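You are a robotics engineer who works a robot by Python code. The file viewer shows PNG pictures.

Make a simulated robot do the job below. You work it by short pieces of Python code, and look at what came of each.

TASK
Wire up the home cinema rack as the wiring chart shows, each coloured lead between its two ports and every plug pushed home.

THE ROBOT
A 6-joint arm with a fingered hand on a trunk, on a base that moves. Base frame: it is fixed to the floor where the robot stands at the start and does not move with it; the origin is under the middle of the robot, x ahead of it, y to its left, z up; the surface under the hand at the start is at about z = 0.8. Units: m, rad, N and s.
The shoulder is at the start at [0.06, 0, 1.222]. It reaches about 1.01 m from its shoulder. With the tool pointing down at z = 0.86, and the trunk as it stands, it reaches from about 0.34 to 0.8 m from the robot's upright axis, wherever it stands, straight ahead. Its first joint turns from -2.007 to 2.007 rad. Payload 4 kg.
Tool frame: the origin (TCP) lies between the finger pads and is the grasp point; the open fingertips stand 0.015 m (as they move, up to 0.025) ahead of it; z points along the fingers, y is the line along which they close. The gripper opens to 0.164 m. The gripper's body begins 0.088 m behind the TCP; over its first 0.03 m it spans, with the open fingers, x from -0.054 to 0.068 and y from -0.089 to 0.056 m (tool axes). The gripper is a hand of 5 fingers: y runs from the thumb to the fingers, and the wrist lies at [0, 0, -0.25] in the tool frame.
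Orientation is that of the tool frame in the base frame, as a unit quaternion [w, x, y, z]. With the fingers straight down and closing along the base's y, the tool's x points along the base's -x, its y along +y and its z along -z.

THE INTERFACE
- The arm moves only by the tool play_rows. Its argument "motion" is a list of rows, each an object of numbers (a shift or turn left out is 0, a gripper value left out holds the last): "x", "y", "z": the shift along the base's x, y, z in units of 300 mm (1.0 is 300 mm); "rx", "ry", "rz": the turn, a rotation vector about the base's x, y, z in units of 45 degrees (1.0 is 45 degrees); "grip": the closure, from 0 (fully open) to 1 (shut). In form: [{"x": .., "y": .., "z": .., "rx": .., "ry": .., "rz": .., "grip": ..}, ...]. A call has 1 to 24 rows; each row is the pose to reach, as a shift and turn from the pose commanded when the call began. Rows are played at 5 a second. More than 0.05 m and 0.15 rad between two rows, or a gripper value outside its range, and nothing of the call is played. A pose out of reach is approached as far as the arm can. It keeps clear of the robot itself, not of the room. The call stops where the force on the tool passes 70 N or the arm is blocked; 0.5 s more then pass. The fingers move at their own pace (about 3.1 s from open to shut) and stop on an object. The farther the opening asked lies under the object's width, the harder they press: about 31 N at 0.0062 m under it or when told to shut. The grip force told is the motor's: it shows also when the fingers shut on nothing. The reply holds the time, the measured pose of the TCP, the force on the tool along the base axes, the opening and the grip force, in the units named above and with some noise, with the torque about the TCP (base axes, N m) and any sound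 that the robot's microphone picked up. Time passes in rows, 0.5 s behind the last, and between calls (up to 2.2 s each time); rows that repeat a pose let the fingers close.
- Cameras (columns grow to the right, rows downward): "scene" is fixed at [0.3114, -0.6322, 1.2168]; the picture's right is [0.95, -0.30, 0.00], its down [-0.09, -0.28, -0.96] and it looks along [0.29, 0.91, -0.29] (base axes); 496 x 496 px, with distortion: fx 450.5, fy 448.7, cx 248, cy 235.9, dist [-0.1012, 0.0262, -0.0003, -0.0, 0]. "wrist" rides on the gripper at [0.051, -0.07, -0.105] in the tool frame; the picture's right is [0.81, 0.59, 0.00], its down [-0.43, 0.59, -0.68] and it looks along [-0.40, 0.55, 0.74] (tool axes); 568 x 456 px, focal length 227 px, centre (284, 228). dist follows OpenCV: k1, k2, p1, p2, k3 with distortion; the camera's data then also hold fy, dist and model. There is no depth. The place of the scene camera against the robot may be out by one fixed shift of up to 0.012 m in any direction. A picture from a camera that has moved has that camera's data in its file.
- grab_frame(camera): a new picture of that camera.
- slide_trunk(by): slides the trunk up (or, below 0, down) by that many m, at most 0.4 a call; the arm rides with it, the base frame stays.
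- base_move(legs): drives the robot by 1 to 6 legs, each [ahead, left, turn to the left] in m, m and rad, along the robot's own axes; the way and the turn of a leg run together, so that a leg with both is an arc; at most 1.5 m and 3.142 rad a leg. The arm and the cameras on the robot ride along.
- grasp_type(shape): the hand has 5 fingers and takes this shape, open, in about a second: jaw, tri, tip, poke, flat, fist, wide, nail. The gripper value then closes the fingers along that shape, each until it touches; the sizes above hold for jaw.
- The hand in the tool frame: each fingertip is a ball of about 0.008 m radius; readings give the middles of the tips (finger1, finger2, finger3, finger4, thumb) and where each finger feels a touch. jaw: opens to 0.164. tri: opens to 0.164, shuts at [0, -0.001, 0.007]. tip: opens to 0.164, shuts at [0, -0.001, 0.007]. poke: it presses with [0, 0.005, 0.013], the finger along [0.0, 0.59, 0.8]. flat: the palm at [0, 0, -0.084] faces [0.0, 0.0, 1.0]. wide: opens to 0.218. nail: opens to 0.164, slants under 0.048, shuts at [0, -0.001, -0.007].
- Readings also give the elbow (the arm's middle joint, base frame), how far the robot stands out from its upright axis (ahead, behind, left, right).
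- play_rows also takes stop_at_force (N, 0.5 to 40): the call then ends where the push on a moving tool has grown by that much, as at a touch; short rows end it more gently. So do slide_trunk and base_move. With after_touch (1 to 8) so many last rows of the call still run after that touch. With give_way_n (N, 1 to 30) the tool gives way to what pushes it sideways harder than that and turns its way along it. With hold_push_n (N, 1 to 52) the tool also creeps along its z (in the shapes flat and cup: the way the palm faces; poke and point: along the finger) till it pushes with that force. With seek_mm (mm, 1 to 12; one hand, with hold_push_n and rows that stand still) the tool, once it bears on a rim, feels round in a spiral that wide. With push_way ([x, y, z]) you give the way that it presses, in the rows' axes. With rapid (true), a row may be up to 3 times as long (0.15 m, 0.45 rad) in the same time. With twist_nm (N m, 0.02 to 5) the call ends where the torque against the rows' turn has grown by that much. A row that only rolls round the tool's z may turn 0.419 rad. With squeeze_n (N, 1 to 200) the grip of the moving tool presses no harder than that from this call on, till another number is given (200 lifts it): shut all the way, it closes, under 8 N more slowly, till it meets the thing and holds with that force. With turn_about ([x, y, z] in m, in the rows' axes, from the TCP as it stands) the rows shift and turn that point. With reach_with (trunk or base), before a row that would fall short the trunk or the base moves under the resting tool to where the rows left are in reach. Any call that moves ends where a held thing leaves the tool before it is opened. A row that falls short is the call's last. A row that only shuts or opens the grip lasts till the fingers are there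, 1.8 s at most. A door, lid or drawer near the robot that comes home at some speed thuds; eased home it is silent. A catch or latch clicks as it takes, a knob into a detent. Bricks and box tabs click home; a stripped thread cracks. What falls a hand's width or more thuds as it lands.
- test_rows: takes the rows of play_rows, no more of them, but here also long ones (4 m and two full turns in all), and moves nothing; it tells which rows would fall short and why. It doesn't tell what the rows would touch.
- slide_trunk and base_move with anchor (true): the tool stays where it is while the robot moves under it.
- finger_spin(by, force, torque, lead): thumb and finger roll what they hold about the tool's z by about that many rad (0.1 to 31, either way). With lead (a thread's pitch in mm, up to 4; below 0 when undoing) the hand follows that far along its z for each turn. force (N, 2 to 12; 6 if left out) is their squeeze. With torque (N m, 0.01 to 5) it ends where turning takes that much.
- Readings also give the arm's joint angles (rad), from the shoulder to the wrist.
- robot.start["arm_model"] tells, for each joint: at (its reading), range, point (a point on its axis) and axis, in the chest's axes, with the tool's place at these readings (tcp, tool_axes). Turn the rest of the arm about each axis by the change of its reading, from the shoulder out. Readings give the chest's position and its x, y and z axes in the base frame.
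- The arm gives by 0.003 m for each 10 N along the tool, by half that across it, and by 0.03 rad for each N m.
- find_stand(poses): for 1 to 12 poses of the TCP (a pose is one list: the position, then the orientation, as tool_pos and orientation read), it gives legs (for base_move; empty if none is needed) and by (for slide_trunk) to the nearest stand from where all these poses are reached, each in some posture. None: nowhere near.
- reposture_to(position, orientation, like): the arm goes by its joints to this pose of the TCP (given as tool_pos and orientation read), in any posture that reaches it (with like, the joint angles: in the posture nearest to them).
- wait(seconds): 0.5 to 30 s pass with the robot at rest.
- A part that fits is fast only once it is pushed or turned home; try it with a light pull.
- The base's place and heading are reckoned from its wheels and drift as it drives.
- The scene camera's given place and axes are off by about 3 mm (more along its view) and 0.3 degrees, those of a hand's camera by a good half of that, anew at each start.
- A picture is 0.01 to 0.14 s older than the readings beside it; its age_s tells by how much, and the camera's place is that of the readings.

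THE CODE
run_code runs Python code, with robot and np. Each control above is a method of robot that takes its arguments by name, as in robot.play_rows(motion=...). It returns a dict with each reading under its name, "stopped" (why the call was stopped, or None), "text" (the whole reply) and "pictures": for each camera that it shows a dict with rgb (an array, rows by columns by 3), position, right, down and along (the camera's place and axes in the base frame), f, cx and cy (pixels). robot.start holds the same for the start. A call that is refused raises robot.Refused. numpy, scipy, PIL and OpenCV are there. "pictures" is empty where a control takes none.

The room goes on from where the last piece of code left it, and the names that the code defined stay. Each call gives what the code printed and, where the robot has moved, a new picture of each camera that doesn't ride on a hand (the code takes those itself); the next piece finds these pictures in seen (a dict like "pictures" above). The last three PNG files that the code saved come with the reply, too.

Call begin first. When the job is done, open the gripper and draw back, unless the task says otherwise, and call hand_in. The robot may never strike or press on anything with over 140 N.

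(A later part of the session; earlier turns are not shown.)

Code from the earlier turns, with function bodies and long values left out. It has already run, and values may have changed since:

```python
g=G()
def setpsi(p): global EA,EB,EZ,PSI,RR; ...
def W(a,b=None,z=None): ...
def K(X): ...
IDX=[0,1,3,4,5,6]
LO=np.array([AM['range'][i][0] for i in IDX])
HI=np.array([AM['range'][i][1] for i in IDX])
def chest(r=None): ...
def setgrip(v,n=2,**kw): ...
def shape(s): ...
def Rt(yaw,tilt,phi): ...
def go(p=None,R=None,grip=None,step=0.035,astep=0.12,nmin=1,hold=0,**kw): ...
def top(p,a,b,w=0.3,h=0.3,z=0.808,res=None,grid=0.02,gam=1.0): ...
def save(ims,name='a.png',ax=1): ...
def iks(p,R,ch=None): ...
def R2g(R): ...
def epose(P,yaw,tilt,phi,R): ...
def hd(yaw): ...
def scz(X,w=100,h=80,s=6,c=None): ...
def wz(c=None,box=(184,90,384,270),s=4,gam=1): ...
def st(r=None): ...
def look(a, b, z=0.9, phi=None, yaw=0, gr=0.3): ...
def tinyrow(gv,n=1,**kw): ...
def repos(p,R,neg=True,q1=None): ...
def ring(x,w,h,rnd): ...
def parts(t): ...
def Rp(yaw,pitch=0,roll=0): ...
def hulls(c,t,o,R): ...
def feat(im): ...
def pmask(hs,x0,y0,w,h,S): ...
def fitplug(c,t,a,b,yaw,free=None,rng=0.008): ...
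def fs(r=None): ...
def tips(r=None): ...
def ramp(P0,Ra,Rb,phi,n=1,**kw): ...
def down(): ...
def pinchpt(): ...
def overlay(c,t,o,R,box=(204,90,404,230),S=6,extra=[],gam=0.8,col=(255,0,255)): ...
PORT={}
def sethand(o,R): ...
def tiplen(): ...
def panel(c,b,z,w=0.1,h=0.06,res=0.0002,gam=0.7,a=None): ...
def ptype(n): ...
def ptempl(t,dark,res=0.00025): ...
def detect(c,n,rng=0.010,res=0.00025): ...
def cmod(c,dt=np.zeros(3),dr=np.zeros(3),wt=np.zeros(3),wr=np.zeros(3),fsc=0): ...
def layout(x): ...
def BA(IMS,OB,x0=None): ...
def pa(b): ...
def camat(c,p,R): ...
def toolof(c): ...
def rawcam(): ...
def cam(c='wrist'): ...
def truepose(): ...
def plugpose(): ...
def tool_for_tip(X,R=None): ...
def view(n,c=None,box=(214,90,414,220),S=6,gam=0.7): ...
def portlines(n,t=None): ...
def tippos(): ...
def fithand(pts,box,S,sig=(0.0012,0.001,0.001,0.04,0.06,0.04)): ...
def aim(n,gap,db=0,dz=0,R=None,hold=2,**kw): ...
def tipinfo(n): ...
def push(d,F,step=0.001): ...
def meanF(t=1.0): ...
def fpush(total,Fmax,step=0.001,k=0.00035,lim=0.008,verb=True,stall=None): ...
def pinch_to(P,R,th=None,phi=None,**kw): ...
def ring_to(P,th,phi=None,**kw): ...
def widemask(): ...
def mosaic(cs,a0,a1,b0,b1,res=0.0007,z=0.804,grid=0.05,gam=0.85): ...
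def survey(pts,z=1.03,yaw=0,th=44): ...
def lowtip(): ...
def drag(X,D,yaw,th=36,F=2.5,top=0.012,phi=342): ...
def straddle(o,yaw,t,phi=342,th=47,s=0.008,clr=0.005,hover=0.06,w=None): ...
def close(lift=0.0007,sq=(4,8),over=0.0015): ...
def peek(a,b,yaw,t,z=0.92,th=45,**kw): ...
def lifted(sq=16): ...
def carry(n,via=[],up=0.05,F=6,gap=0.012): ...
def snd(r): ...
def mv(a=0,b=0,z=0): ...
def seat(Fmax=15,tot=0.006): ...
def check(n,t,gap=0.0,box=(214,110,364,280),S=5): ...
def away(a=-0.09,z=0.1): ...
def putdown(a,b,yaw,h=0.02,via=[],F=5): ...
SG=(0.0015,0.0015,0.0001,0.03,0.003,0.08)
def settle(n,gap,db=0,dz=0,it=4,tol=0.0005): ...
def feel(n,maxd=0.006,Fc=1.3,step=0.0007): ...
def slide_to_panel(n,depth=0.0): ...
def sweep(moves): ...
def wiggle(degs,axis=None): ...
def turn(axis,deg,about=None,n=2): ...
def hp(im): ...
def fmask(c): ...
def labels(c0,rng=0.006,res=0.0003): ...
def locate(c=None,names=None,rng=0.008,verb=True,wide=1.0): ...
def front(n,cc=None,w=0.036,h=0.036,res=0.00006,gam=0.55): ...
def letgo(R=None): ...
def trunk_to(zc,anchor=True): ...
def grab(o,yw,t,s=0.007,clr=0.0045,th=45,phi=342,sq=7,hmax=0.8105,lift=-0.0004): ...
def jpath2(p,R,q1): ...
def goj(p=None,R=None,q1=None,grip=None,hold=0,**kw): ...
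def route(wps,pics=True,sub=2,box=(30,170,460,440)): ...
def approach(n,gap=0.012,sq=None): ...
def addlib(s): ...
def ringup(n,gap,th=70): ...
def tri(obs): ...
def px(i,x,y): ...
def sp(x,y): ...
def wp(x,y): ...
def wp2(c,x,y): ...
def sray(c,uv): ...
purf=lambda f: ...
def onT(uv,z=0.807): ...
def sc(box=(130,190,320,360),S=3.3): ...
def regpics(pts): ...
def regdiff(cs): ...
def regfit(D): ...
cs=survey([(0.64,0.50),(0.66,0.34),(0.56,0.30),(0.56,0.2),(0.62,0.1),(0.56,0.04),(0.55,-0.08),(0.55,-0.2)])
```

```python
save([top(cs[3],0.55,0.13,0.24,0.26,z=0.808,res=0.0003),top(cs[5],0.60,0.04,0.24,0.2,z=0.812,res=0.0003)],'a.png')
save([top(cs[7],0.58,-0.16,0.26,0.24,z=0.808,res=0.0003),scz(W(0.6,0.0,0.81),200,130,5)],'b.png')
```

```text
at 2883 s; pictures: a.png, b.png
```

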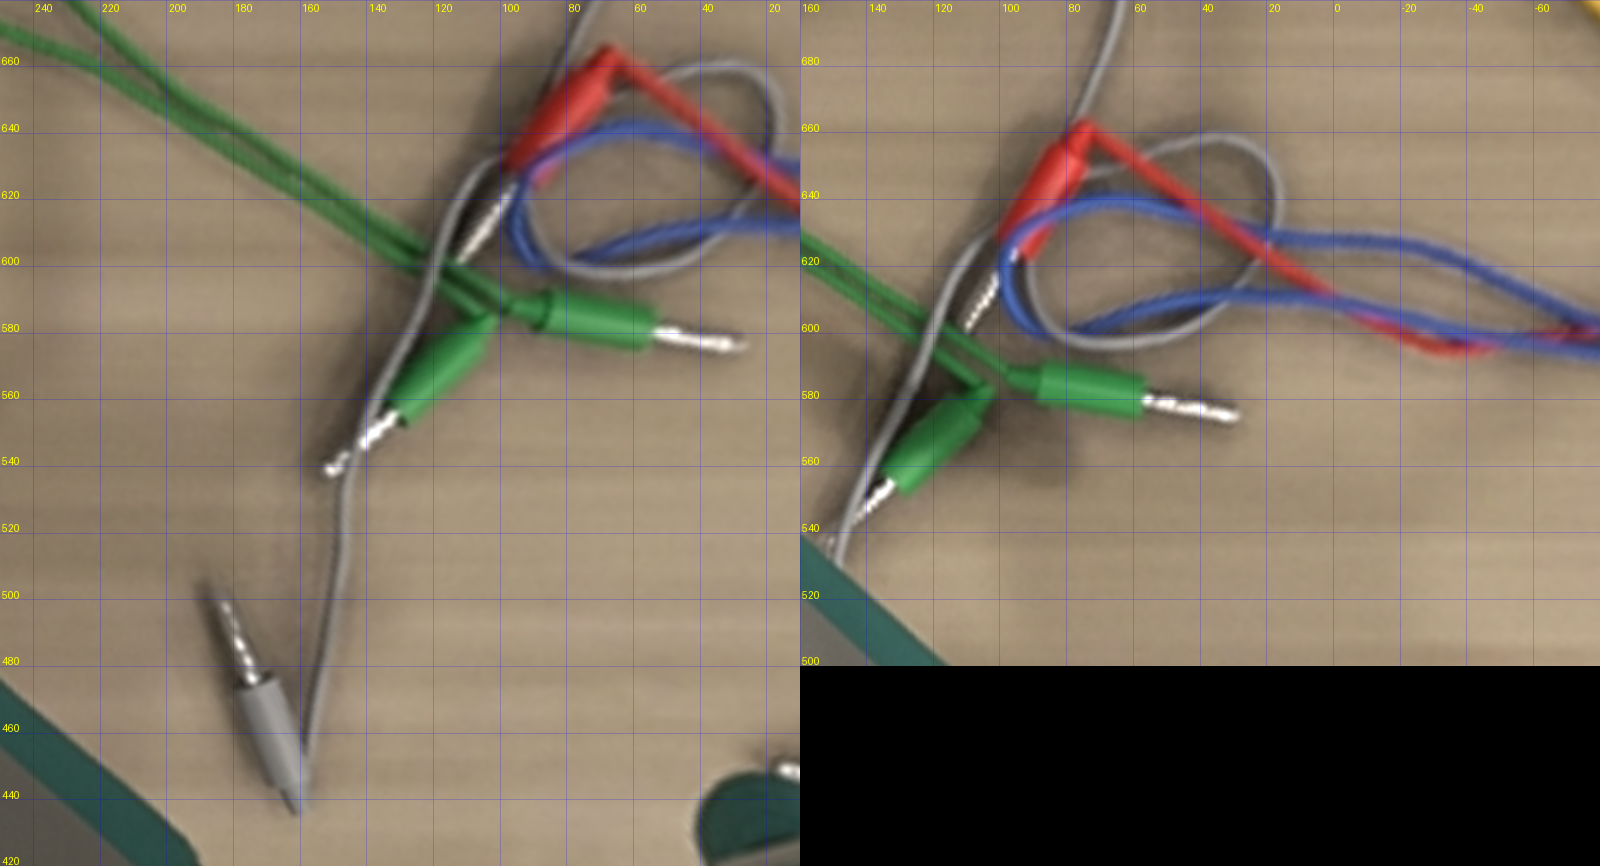

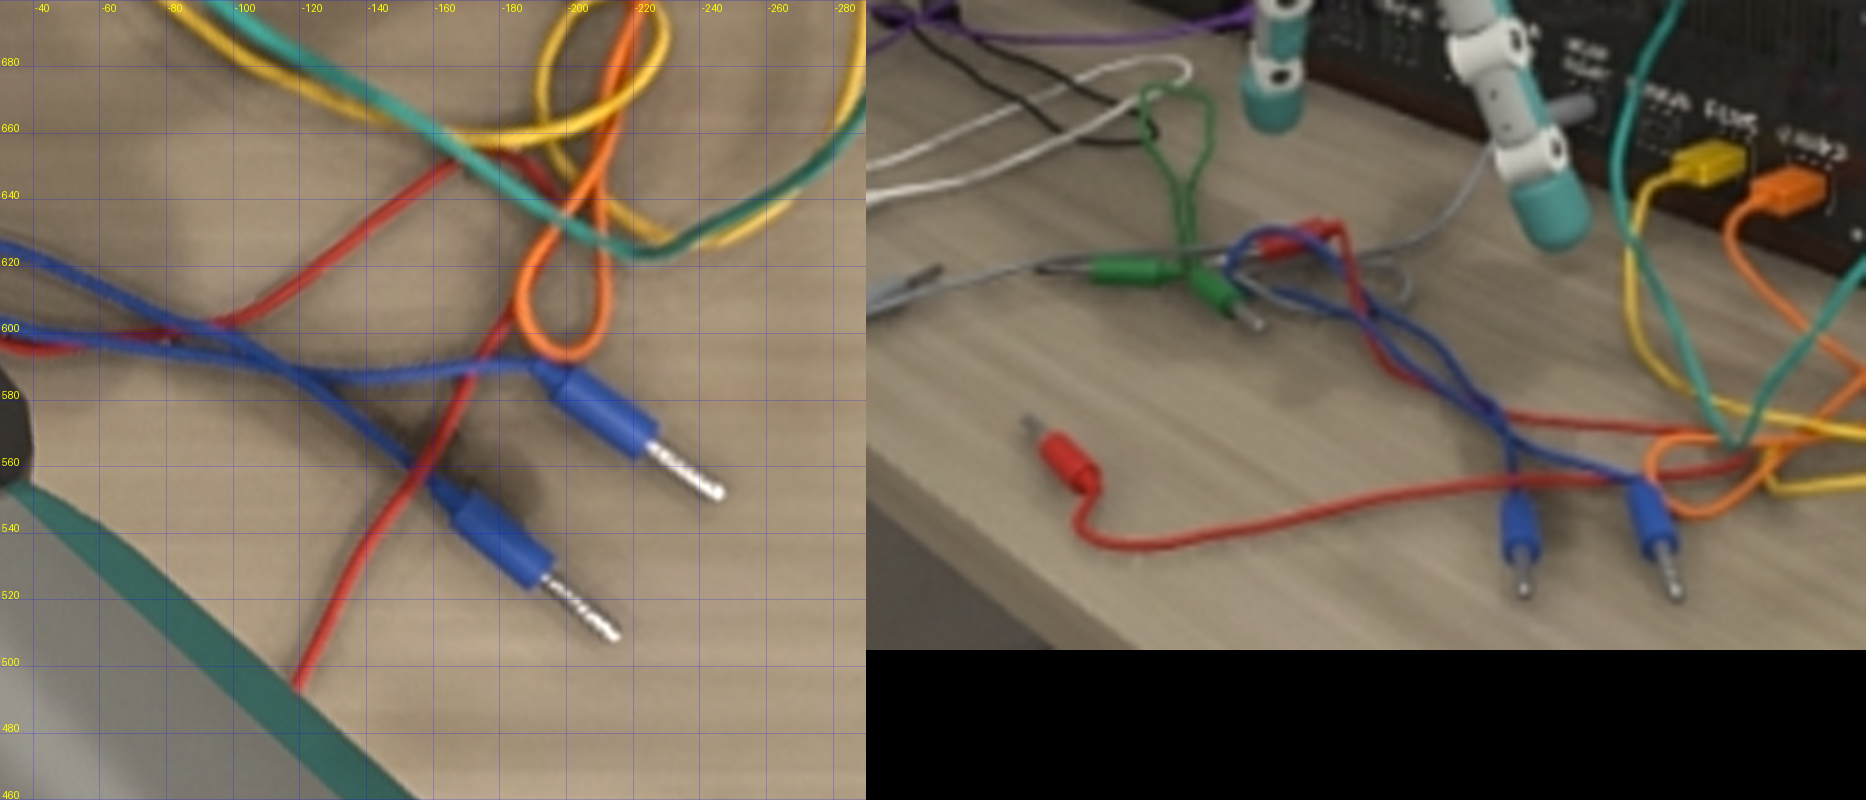

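```python
print(LO.round(2),HI.round(2))
P={'G1':(0.587,0.089,-98),'G2':(0.577,0.11,134),'Gy':(0.447,0.164,23),'Rf':(0.655,0.075,145),'Rn':(0.44,-0.046,82),'Bn':(0.548,-0.168,-132),'Bf':(0.584,-0.198,-124),'W1':(0.496,0.334,-172),'W2':(0.515,0.29,180),'K1':(0.725,0.574,79)}
for k,(a,b,yw) in P.items():
    for phi in (342,270):
        p,R=epose(W(a,b,0.809)+0.008*hd(yw),yw,45,phi,0.03)
        print(k,phi,[q[IDX].round(2).tolist() for q in iks(p,R)])
for n in ('rFL','rRL','rSCREEN'):
  for phi in (342,270):
    p,R=epose(W(PORT[n])-0.05*EA,0,45,phi,0.03);print(n,phi,[q[IDX].round(2).tolist() for q in iks(p,R)])
```

```text
[-1.95 -0.31  0.03 -2.86 -1.41 -3.  ] [1.95 2.71 2.57 2.86 1.41 3.  ]
G1 342 [[-0.15, 1.26, 1.51, -1.0, 0.94, -1.7], [-0.15, 1.26, 1.51, 2.14, -0.94, 1.44]]
G1 270 [[-0.15, 1.26, 1.51, -1.0, 0.94, -0.44], [-0.15, 1.26, 1.51, 2.14, -0.94, 2.7]]
G2 342 [[0.27, 1.43, 1.07, 0.37, 1.36, -0.95], [0.27, 1.43, 1.07, -2.77, -1.36, 2.19]]
G2 270 [[0.27, 1.43, 1.07, 0.37, 1.36, 0.31], [0.27, 1.43, 1.07, -2.77, -1.36, -2.83]]
Gy 342 [[0.29, 1.18, 2.33, 2.6, 1.09, -1.53], [0.29, 1.18, 2.33, -0.54, -1.09, 1.61]]
Gy 270 [[0.29, 1.18, 2.33, 2.6, 1.09, -0.27], [0.29, 1.18, 2.33, -0.54, -1.09, 2.87]]
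Rf 342 []
Rf 270 []
Rn 342 [[0.83, 1.22, 1.62, 0.7, 0.99, -0.99], [0.83, 1.22, 1.62, -2.44, -0.99, 2.15]]
Rn 270 [[0.83, 1.22, 1.62, -2.44, -0.99, -2.87], [0.83, 1.22, 1.62, 0.7, 0.99, 0.27]]
Bn 342 [[0.36, 1.4, 1.16, -0.84, 1.1, -1.87], [0.36, 1.4, 1.16, 2.31, -1.1, 1.27]]
Bn 270 [[0.36, 1.4, 1.16, -0.84, 1.1, -0.62], [0.36, 1.4, 1.16, 2.31, -1.1, 2.52]]
Bf 342 [[0.38, 1.45, 1.02, -0.9, 1.08, -2.0], [0.38, 1.45, 1.02, 2.24, -1.09, 1.14]]
Bf 270 [[0.38, 1.45, 1.02, -0.9, 1.08, -0.75], [0.38, 1.45, 1.02, 2.24, -1.09, 2.39]]
W1 342 [[-0.33, 1.37, 1.22, 0.13, 1.33, -1.16]]
W1 270 [[-0.33, 1.37, 1.22, 0.13, 1.33, 0.1]]
W2 342 [[-0.21, 1.38, 1.21, 0.14, 1.33, -1.15]]
W2 270 [[-0.21, 1.38, 1.21, 0.14, 1.33, 0.11]]
K1 342 [[-0.4, 1.54, 0.84, 1.23, 0.68, -0.09]]
K1 270 [[-0.4, 1.54, 0.84, -1.91, -0.68, -1.97], [-0.4, 1.54, 0.84, 1.23, 0.68, 1.17]]
rFL 342 [[-0.21, 1.17, 1.56, -2.77, 0.4, -1.46], [-0.21, 1.17, 1.56, 0.37, -0.4, 1.68]]
rFL 270 [[-0.21, 1.17, 1.56, 0.37, -0.4, 2.94], [-0.21, 1.17, 1.56, -2.77, 0.4, -0.21]]
rRL 342 [[0.08, 1.16, 1.6, -0.16, -0.41, 1.96]]
rRL 270 []
rSCREEN 342 [[0.27, 1.18, 1.53, 2.62, 0.39, -0.96], [0.27, 1.18, 1.53, -0.53, -0.39, 2.18]]
rSCREEN 270 [[0.27, 1.18, 1.53, -0.53, -0.39, -2.85], [0.27, 1.18, 1.53, 2.61, 0.39, 0.29]]
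at 2883 s; pictures: none, as the robot has not moved
```

```python
shape('jaw');setgrip(0.5,2,squeeze_n=200)
for z in (1.03,0.98,0.92,0.86,0.83): print(z,[q[IDX].round(2).tolist() for q in iks(W(0.49,0.29,z),Rt(180,45,342))])
print([q[IDX].round(2).tolist() for q in iks(W(0.54,0.25,1.03),Rt(-120,45,342))])
```

```text
1.03 []
0.98 []
0.92 [[-0.21, 1.15, 1.4, 0.14, 1.37, -1.14]]
0.86 [[-0.21, 1.29, 1.3, 0.15, 1.33, -1.15]]
0.83 [[-0.21, 1.37, 1.23, 0.15, 1.32, -1.15]]
[[-0.41, 0.9, 1.53, -0.45, 1.4, -1.66], [-0.41, 0.9, 1.53, 2.69, -1.4, 1.48]]
at 2886 s; pictures: scene
```

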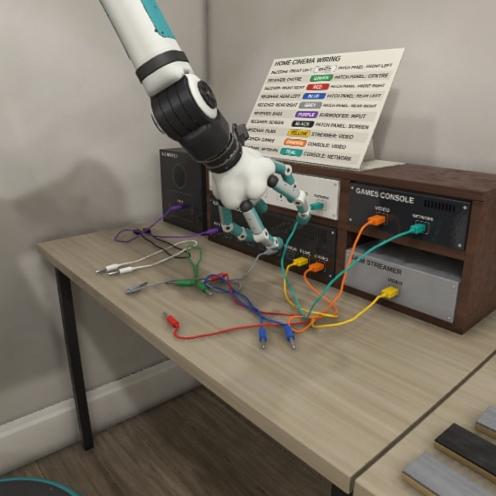

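```python
c,C=chest()
for dz in (0,0.06,0.12):
    ch=(c+[0,0,dz],C)
    print(dz,[[q[IDX].round(2).tolist() for q in iks(W(0.49,0.29,z),Rt(180,45,342),ch) if q[5]>0] for z in (0.98,0.92,0.83)],[q[IDX].round(2).tolist() for q in iks(W(0.76,0.275,0.86),Rt(0,45,342),ch)],[q[IDX].round(2).tolist() for q in iks(W(0.77,0.275,0.85),Rt(0,70,342),ch)])
```

```text
0 [[], [[-0.21, 1.15, 1.4, 0.14, 1.37, -1.14]], [[-0.21, 1.37, 1.23, 0.15, 1.32, -1.15]]] [[-0.22, 1.16, 1.64, -2.8, 0.46, -1.42], [-0.22, 1.16, 1.64, 0.34, -0.46, 1.73]] [[-0.24, 1.39, 1.58, 0.25, -1.05, 1.84]]
0.06 [[[-0.21, 1.15, 1.4, 0.14, 1.37, -1.14]], [[-0.21, 1.29, 1.3, 0.15, 1.33, -1.15]], [[-0.21, 1.54, 1.06, 0.15, 1.32, -1.15]]] [[-0.22, 1.32, 1.51, -2.82, 0.49, -1.39], [-0.22, 1.32, 1.51, 0.32, -0.49, 1.75]] [[-0.24, 1.56, 1.4, 0.25, -1.05, 1.84]]
0.12 [[[-0.21, 1.29, 1.3, 0.15, 1.33, -1.15]], [[-0.21, 1.45, 1.15, 0.15, 1.31, -1.15]], [[-0.21, 1.74, 0.82, 0.14, 1.36, -1.14]]] [[-0.22, 1.49, 1.36, -2.83, 0.5, -1.39], [-0.22, 1.49, 1.36, 0.31, -0.5, 1.75]] [[-0.24, 1.74, 1.19, 0.25, -1.02, 1.83]]
at 2886 s; pictures: none, as the robot has not moved
```

```python
go(W(0.55,-0.1,1.08));trunk_to(1.36,anchor=False);st()
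repos(W(0.53,0.25,1.06),Rt(-120,40,342),neg=False);st()
goj(W(0.50,0.29,0.97),Rt(-170,45,342));st()
o,yw=peek(0.499,0.29,180,'jack');save([g.vis,wz(g.c,(160,100,420,340),3)],'a.png');st()
```

```text
t 2889.0 abz [ 0.55   -0.0968  1.1395] F [-0.4 -0.2 -0.2] open 0.082 gf 0.1 q [ 0.74  0.43  2.24 -1.31 -0.52  2.56]
t 2896.2 abz [0.5293 0.2513 1.0592] F [-0.2  1.2  0. ] open 0.082 gf 0.1 q [-0.4   0.88  1.62 -0.43  1.25 -1.65]
t 2898.4 abz [0.501  0.2907 0.9703] F [-0.1 -0.6 -0.3] open 0.082 gf 0.0 q [-0.25  1.18  1.34  0.05  1.4  -1.21]
fit jack rear [0.5156 0.289  0.8075] yaw 177.2 q 0.87 {}
t 2899.5 abz [0.4913 0.2896 0.9202] F [-0.1  0.3 -0.5] open 0.1137 gf 0.0 q [-0.21  1.28  1.31  0.14  1.32 -1.15]
at 2900 s; pictures: scene, a.png
```

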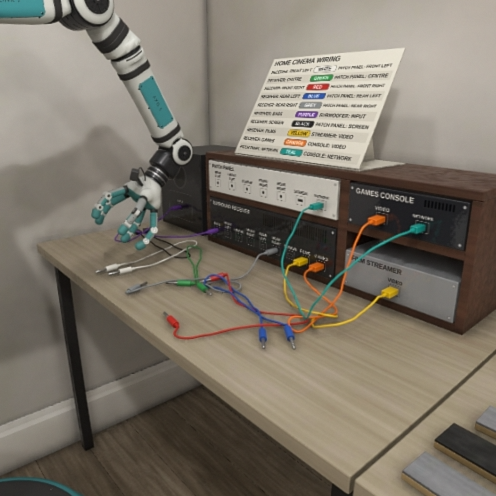

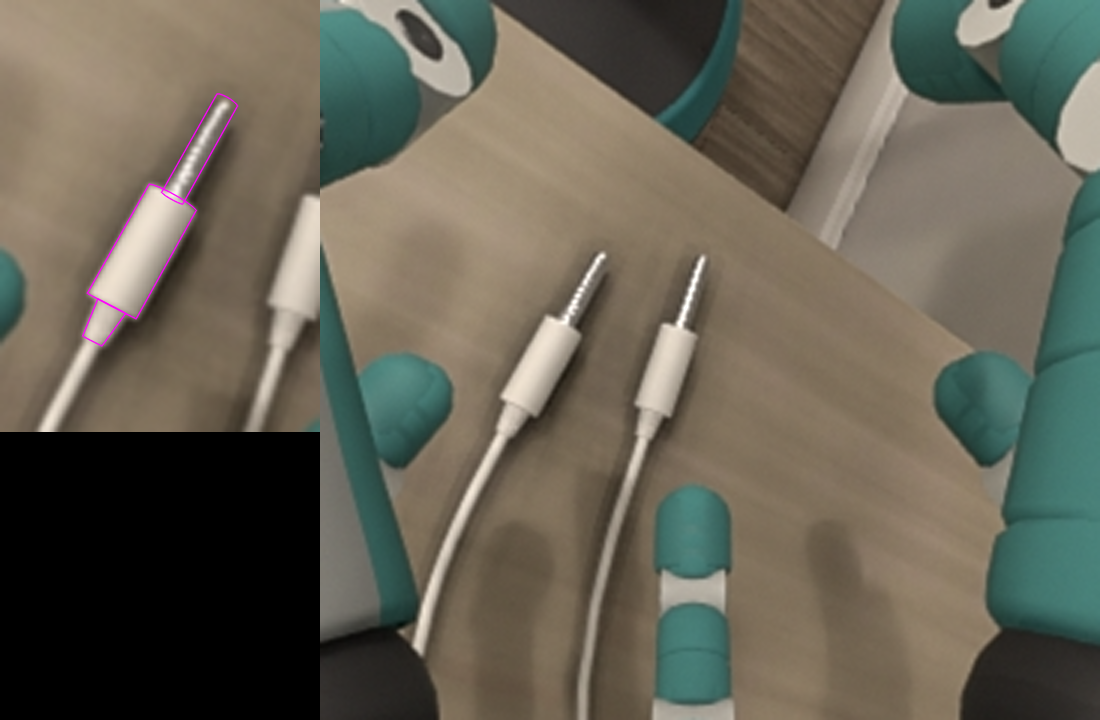

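```python
ok=grab(o,yw,'jack',s=0.011,sq=8);print(ok);save([g.v0,g.v1],'a.png');st()
```

```text
STOP: stopped in row 14: the force on the tool changed by as much as was asked; the commanded pose now lies on the row's line, as far along as the tool got
pinch height 0.8081
op 0.0502 gf 0.1 R [33. 33. 34. 33. 33.] z [7. 6. 6. 7. 6.] ang [ -16.   54.  125. -160.  -91.] F [ 1.4 -0.2  0.8] {2: [-27, 28, 11]}
op 0.0275 gf 0.1 R [21. 21. 21. 22. 21.] z [5. 7. 6. 6. 6.] ang [ -17.   56.  123. -157.  -88.] F [1.  1.1 1. ] {2: [-17, 16, 9], 3: [-22, -2, 8]}
op 0.0232 gf 1.9 R [15. 16. 18. 20. 17.] z [4. 5. 6. 6. 6.] ang [ -19.   54.  120. -155.  -88.] F [ 0.1 -0.  -0.1] {2: [-12, 11, 7], 3: [-17, -2, 6]}
op 0.022 gf 3.9 R [13. 13. 16. 18. 16.] z [4. 4. 6. 5. 5.] ang [ -18.   55.  114. -150.  -90.] F [ 0.4  0.1 -0.2] {2: [-9, 10, 6], 3: [-14, -3, 7]}
op 0.0218 gf 8.0 R [11. 11. 15. 15. 13.] z [3. 2. 4. 5. 3.] ang [ -19.   55.  109. -145.  -90.] F [-0.4  0.2  0. ] {2: [-6, 11, 4], 3: [-12, -5, 6]}
True
t 2920.2 abz [0.4976 0.2899 0.8563] F [-0.4  0.2  0. ] open 0.0218 gf 8.0 q [-0.19  1.46  1.13  0.17  1.32 -1.13]
  touch [None, None, [-0.0055, 0.0106, 0.0044], [-0.0118, -0.0053, 0.0055], None]
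at 2920 s; pictures: scene, a.png
```

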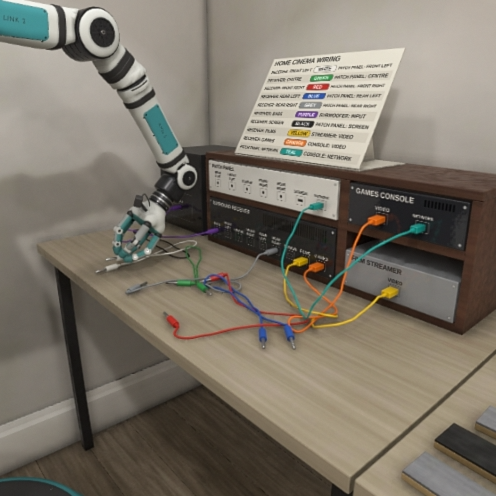

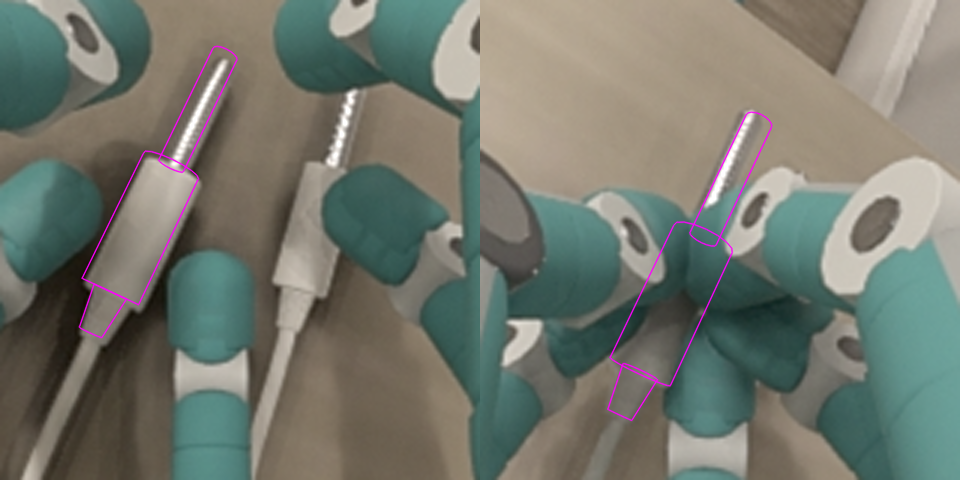

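```python
addlib('''
def toneg(a,b,z,yaw=0):
    p,R=W(a,b,z),Rt(yaw,g.th,g.phi);S=[q for q in iks(p,R) if q[5]<0];q1=min(S,key=lambda q:abs(q[4]))
    for f in (lambda:jpath(p,R,q1)[0],lambda:jpath2(p,R,q1)):
        path=f();c=chk(path);A=K(np.array([x[0] for x in path]));tl=[np.degrees(np.arccos(-x[1][2,2])) for x in path]
        print(c,len(path),A.min(0).round(3),A.max(0).round(3),'tilt',round(min(tl)),round(max(tl)))
        if c['err']<0.003 and c['jump']<0.7 and c['q'][5]<0:
            P=[(g.p,g.R)]+path;fine=[x for i in range(len(path)) for x in rows_to(*P[i],*P[i+1],nmin=2,step=1,astep=1)]
            r=play(fine+fine[-1:]);st();return r
''')
route([(0.51,0.29,0.93,170),(0.54,0.29,0.95,120),(0.57,0.29,0.96,70)]);st()
```

```text
(0.51, 0.29, 0.93) F [-0.5  0.6  0.4] op 0.0218 [2, 3] 
(0.54, 0.29, 0.95) F [-0.2  0.6  0.2] op 0.0218 [2, 3] 
(0.57, 0.29, 0.96) F [-0.7 -1.  -0.7] op 0.0218 [2, 3] 
t 2934.0 abz [0.5699 0.2899 0.9601] F [-0.7 -1.  -0.7] open 0.0218 gf 8.2 q [ 0.1   0.96  1.98  1.61  0.76 -0.99]
  touch [None, None, [-0.005, 0.0089, 0.0034], [-0.0111, -0.0045, 0.0051], None]
at 2934 s; pictures: scene, a.png
```

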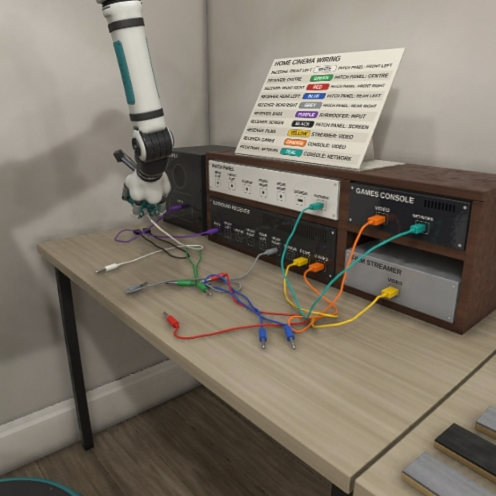

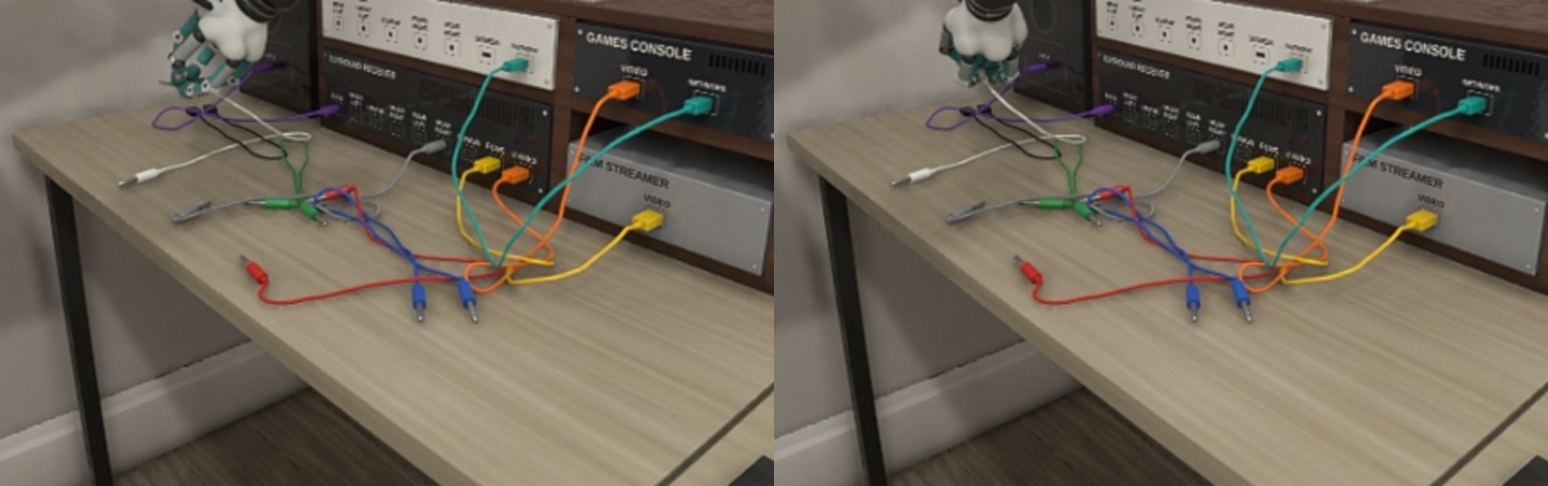

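```python
route([(0.60,0.29,0.96,45)],pics=False);toneg(0.66,0.28,0.95);BX=(234,100,364,270);c=cam();save([view(None,c,BX,5),wz(c,(120,60,440,400),2.5)],'a.png');fs()
```

```text
(0.6, 0.29, 0.96) F [ 0.9  0.3 -0.7] op 0.0218 [2, 3] 
{'err': np.float64(0.0832), 'jump': np.float64(1.31), 'marg': np.float64(0.0), 'sing': np.float64(0.06), 'q': array([-0.27,  0.99,  0.  ,  2.01,  0.31, -0.64,  1.82])} 19 [0.603 0.28  0.95 ] [0.66  0.289 0.959] tilt 7 45
{'err': np.float64(0.0), 'jump': np.float64(0.34), 'marg': np.float64(0.48), 'sing': np.float64(0.0), 'q': array([-0.27,  0.99,  0.  ,  2.01,  0.31, -0.64,  1.82])} 19 [0.505 0.212 0.883] [0.66  0.297 0.95 ] tilt 7 45
t 2948.8 abz [0.6596 0.28   0.9502] F [ 0.1 -0.5  0.2] open 0.0218 gf 8.0 q [-0.27  0.98  2.01  0.3  -0.64  1.83]
  touch [None, None, [-0.0045, 0.01, 0.0051], [-0.0108, -0.0044, 0.0046], None]
op 0.0218 gf 8.0 R [11. 11. 15. 16. 13.] z [3. 2. 4. 4. 3.] ang [ -19.   55.  109. -147.  -90.] F [ 0.1 -0.5  0.2] {2: [-4, 10, 5], 3: [-11, -4, 5]}
at 2949 s; pictures: scene, a.png
```

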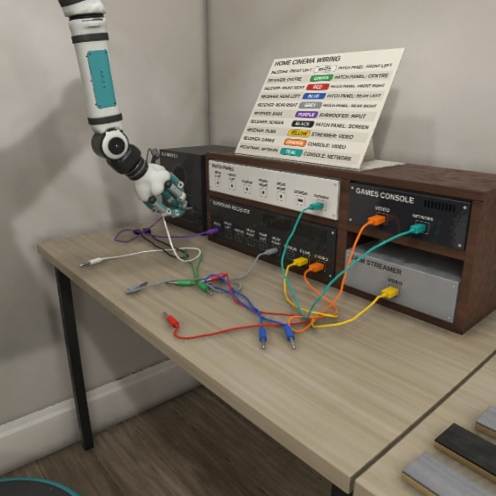

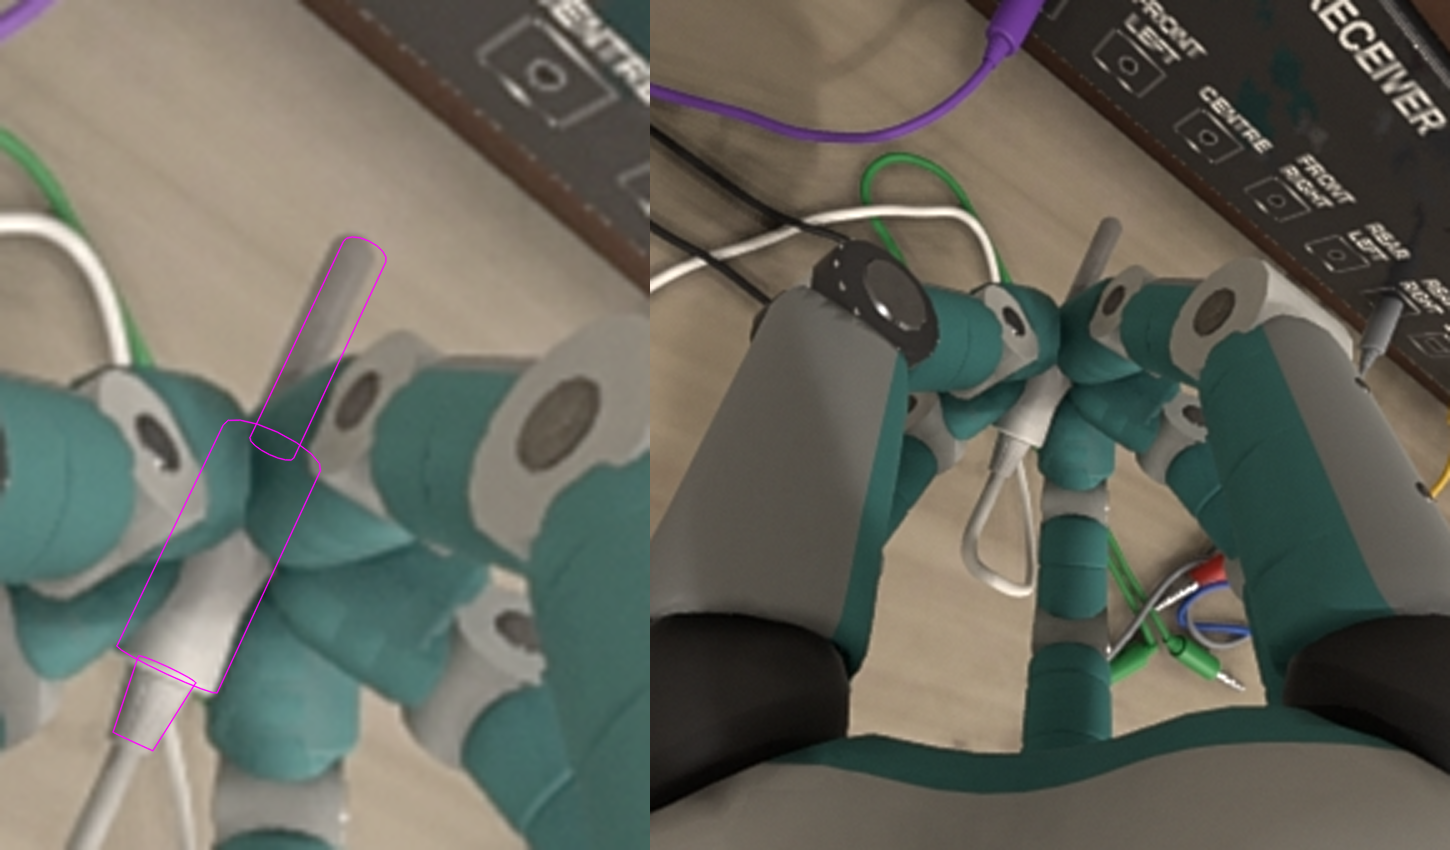

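```python
n='rFL';BX=(244,100,354,260);approach(n,0.010,sq=10)
```

```text
op 0.0206 gf 10.6 R [10. 10. 14. 16. 12.] z [2. 2. 5. 4. 3.] ang [ -21.   55.  110. -147.  -90.] F [-0.4  0.1 -0.2] {2: [-5, 11, 5], 3: [-10, -5, 5]}
loc ['rFL', 'rC', 'rFR', 'rRL'] off [-0.7  2.3  0.2] rot [1.1 1.4 0.9] vs reading [-0.2 -0.6 -0. ] res 0.02
loc ['rFL'] off [-1.9  2.6  1. ] rot [3.1 2.  2.1] vs reading [ 0.3  1.6 -0.4] res 0.01
tip rel. port mm [-11.2   0.4   0.8] yaw -0.4 pitch -0.0
t 2956.2 abz [0.7648 0.2743 0.8584] F [ 0.2  0.3 -0.4] open 0.0203 gf 9.9 q [-0.21  1.32  1.51  0.31 -0.48  1.75]
  touch [None, None, [-0.0043, 0.0094, 0.0048], [-0.0103, -0.0052, 0.0048], None]
at 2956 s; pictures: scene, a.png
```

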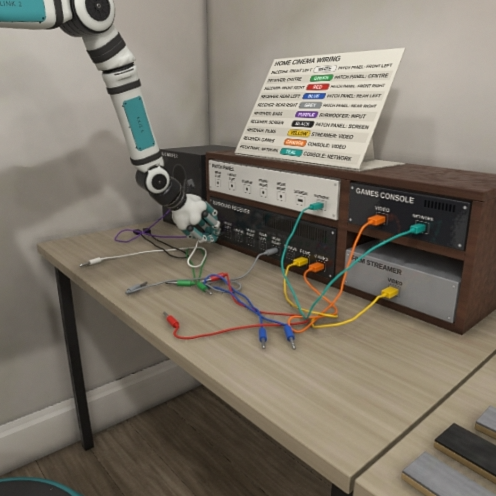

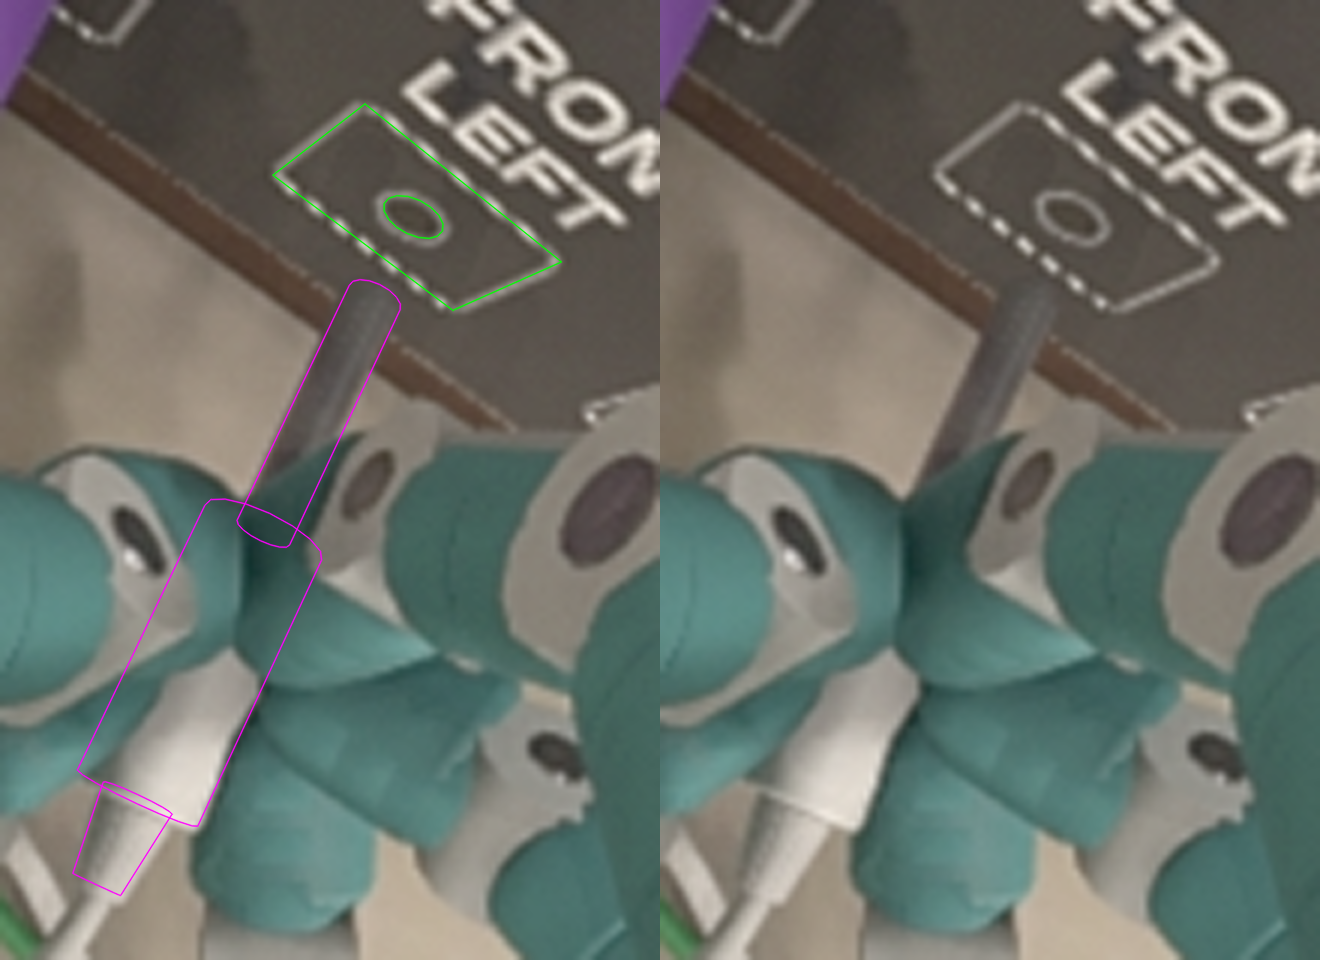

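```python
fithand([((.059,0,0),364,308),((-.010,0,0),100,890)],BX[:2],6,sig=SG)
settle(n,0.004);feel(n);save([view(n,g.c,BX,6),front(n)],'a.png');fs()
```

```text
shift mm [ 0.3 -0.2  0.1] roll,down,left deg [ 0.1 -0.1  1.2] res [-0.7  1.   0.4 -1. ]
tip rel. port mm [-3.6 -0.3 -0.4] yaw -0.5 pitch 0.0
2.7:0.1/0.1/-0.1 3.4:0.2/0.2/-0.3 4.1:-0.1/0.3/-0.3 4.8:0.2/0.0/-0.6 5.5:0.1/-0.3/-0.3 6.2:-0.1/0.2/-0.6
loc ['rFL'] off [-1.6  2.  -0.2] rot [-0.7  0.1  0.9] vs reading [ 0.   0.8 -0.3] res 0.01
tip rel. port mm [ 6.5 -0.7 -1.3] yaw -0.5 pitch 0.1
op 0.0203 gf 10.3 R [ 9. 10. 15. 15. 11.] z [2. 2. 4. 4. 3.] ang [ -18.   55.  106. -142.  -87.] F [ 0.1  0.2 -0.6] {2: [-4, 10, 5], 3: [-10, -5, 5]}
at 2979 s; pictures: scene, a.png
```

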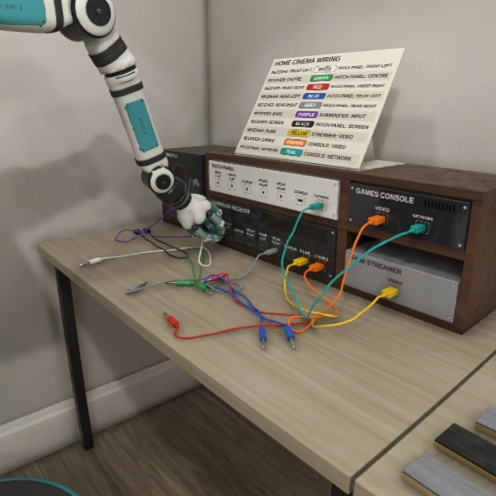

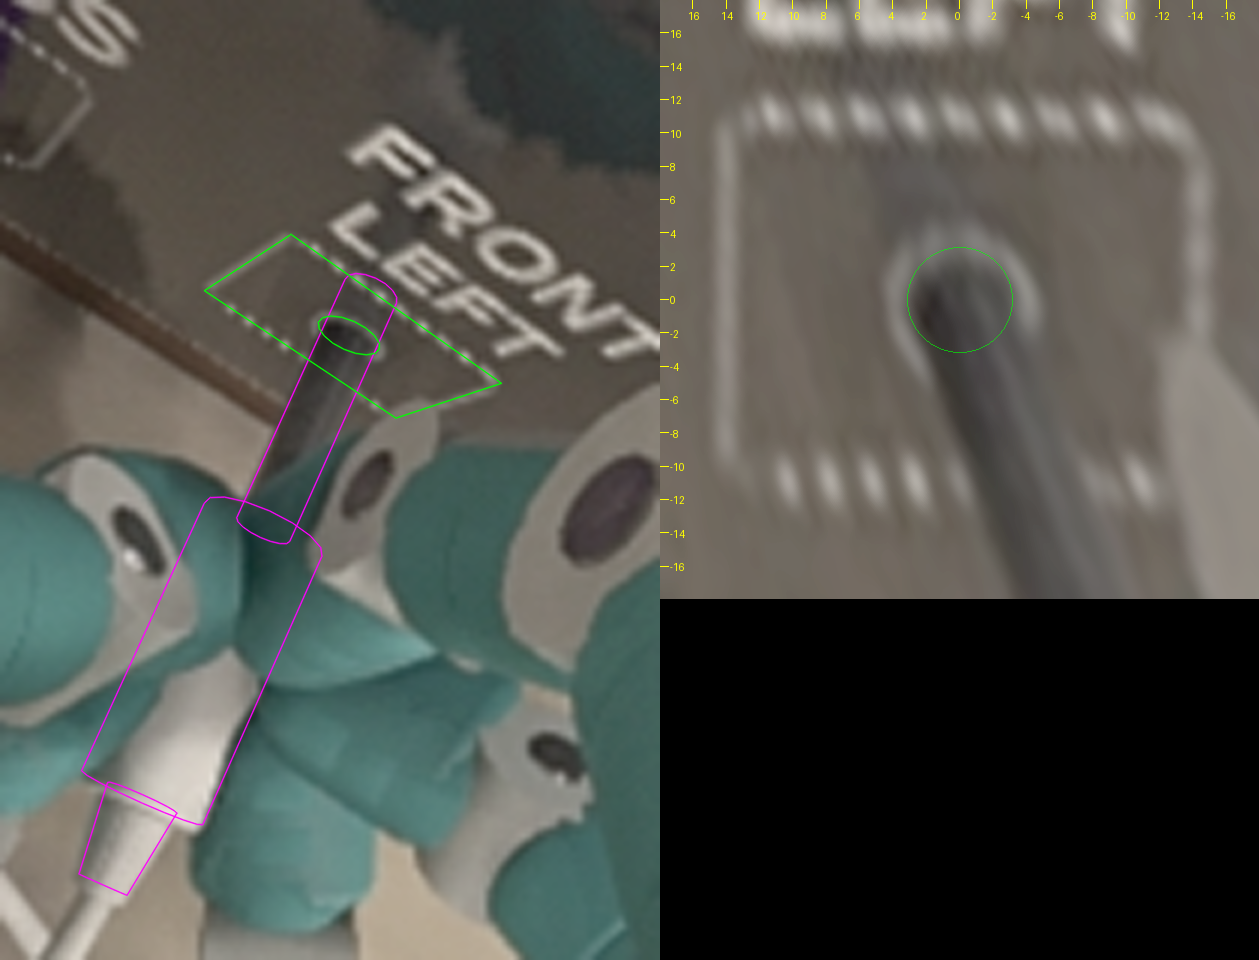

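```python
r,F,d=epush(0.014,7.0,step=0.0014);c=cam();locate(c);tipinfo(n);fs();gap=0.030-(K(tippos())-PORT[n])[0];print(gap)
mv(a=-0.001);letgo();v=check(n,'jack',gap);save([v,scz(W(PORT[n]),80,80,8)],'a.png')
```

```text
1:-0.2/-0.0/-0.1 3:-0.2/-0.1/-0.2 4:0.9/-0.2/-0.5 6:1.2/-0.3/-0.2 7:3.4/-0.2/0.5 8:5.0/-0.3/0.7 10:6.2/0.3/1.0 11:5.0/0.2/0.6 13:4.2/-0.2/0.2 14:6.1/-0.2/1.0 lat [0.  0.8]
loc ['rfl'] off [-2.2  2.3 -1.5] rot [-1.6 -0.2  1.2] vs reading [0.6 0.8 0. ] res 0.01
tip rel. port mm [19.9 -0.5 -1.8] yaw -0.5 pitch 0.1
op 0.0206 gf 10.3 R [ 9. 10. 15. 15. 11.] z [2. 2. 4. 4. 3.] ang [ -18.   55.  110. -142.  -87.] F [-6.1 -0.2  1. ] {2: [-5, 10, 5], 3: [-10, -4, 5]}
0.0101458855798858
op 0.0373 gf 0.0 R [26. 25. 26. 27. 26.] z [8. 7. 6. 6. 6.] ang [ -18.   54.  124. -161.  -89.] F [-0.5  0.2 -0.2] {}
loc ['rFL'] off [-0.9  2.2  0.1] rot [-1.3 -0.4  1. ] vs reading [0.4 0.6 0.1] res 0.01
at 2998 s; pictures: scene, a.png
```

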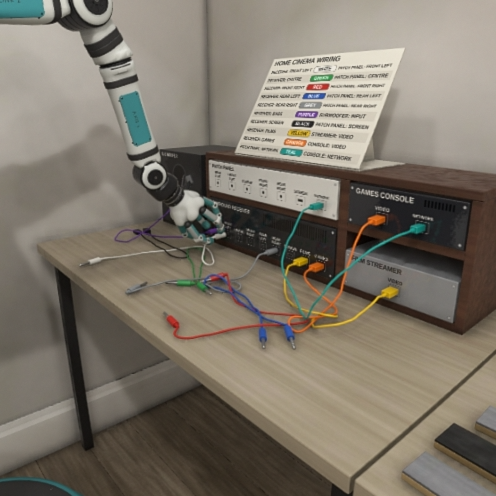

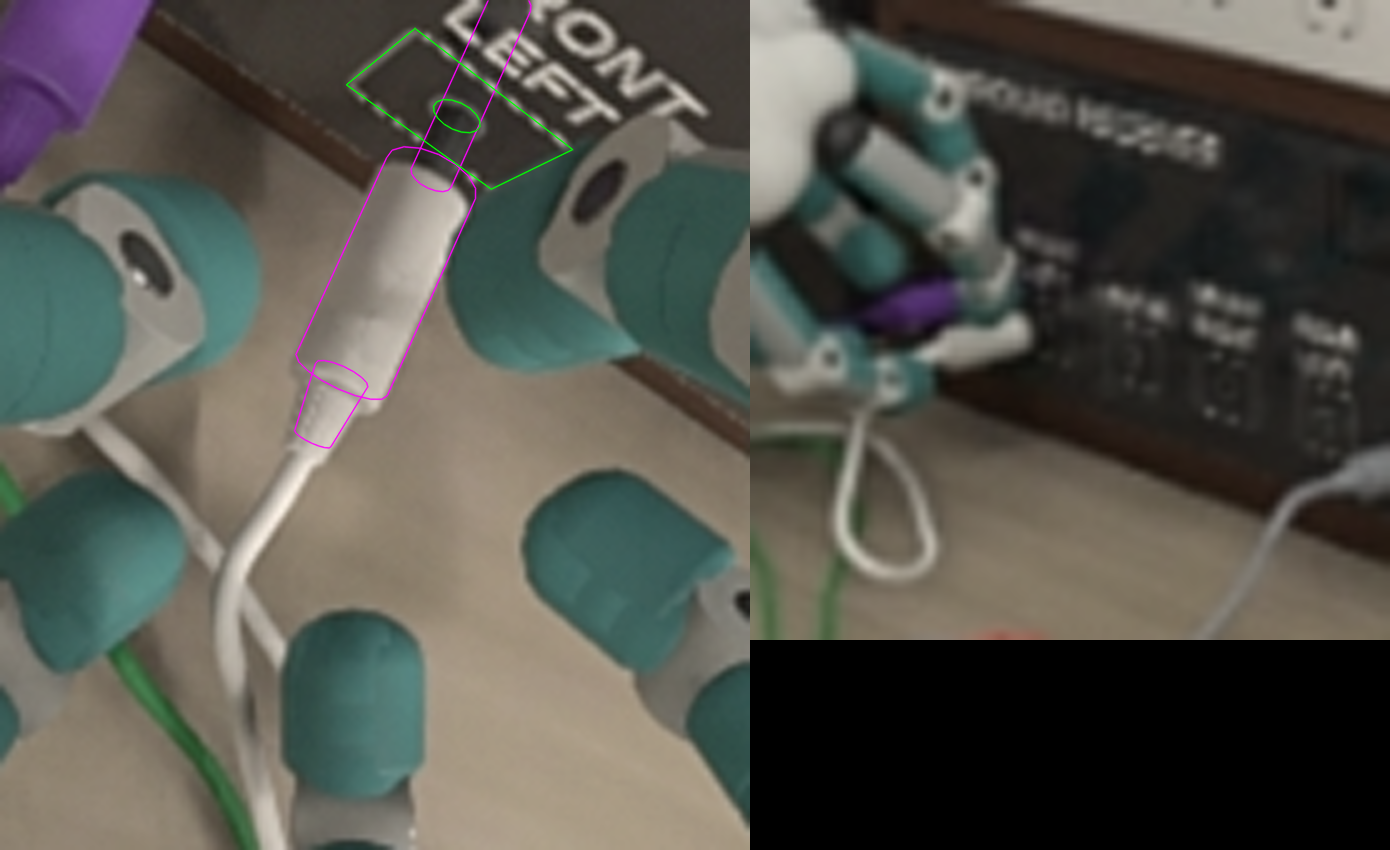

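```python
addlib('''
def home(n,t,Fmax=24,lim=0.0012,tot=0.016,step=0.001):
    r,F,d=fpush(tot,Fmax,lim=lim,k=.00012,step=step)
    ok='snap' in str(snd(r))
    if ok:
        fpush(0.008,17,lim=0.001,k=0.0001);fs();save([unring(n,t)],'a.png')
    else: fs();save([check(n,t)],'a.png')
    return ok
''')
ringup(n,0.012);print(home(n,'jack',tot=0.024,step=0.0013))
```

```text
op 0.0159 gf 0.1 R [16. 16. 17. 16. 16.] z [7. 7. 7. 6. 7.] ang [ -20.   52.  125. -160.  -90.] F [ 0.  -0.1  0. ] {}
op 0.0 gf 2.8 R [9. 7. 6. 9. 9.] z [11. 11. 11. 11. 10.] ang [ -18.   45.  115. -157.  -93.] F [-1.8 -0.4  0.4] {0: [5, -1, 13], 1: [2, 3, 11], 3: [-4, -2, 13], 4: [0, -5, 13]}
1:8.2/-1.0/1.7 3:9.0/-1.0/1.4 4:11.0/-1.1/2.1 4:11.8/-1.2/2.3 5:11.7/-1.1/1.9 6:12.9/-0.2/2.1 6:13.1/-0.2/2.3 7:14.3/-0.8/2.8 7:15.5/-0.1/3.2 8:15.2/-0.2/2.9 8:15.6/-0.1/2.1 8:15.4/0.1/2.5 9:15.8/0.1/2.7 9:15.7/0.1/3.0 9:15.6/-0.7/3.3 10:15.0/-1.0/3.0 10:16.3/-1.3/3.7 11:16.0/-1.3/3.8 11:12.1/-0.6/2.3 11:13.6/-1.0/3.0 12:13.4/-1.6/3.1 12:14.2/-1.3/3.1 13:12.9/-0.8/3.2 13:13.7/-0.2/2.7 13:13.0/-0.2/2.5 14:13.9/-1.1/2.9 14:13.6/-1.1/2.6 15:14.4/-1.5/2.4 15:14.3/-1.7/2.5 15:14.6/-2.0/2.8 16:12.8/-1.1/1.7snap lat [-1.2  1.2]
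1:15.1/-0.8/2.5 1:15.5/-1.0/2.4 2:15.3/-1.0/2.0 3:15.8/-0.5/2.8 3:18.5/-0.5/1.7 lat [-0.3  1. ]
op 0.0 gf 2.7 R [9. 8. 8. 9. 9.] z [10. 11. 11. 11. 10.] ang [ -23.   48.  118. -163.  -84.] F [-18.5  -0.5   1.7] {0: [4, -1, 13], 1: [2, 3, 12], 2: [-1, 4, 12], 3: [-2, -2, 13], 4: [1, -4, 12]}
loc ['rC', 'rfl'] off [ 0.4  2.5 -0.1] rot [-2.1  3.  -0.2] vs reading [-0.8 -0.5  0.3] res 0.03
True
at 3056 s; pictures: scene, a.png
```

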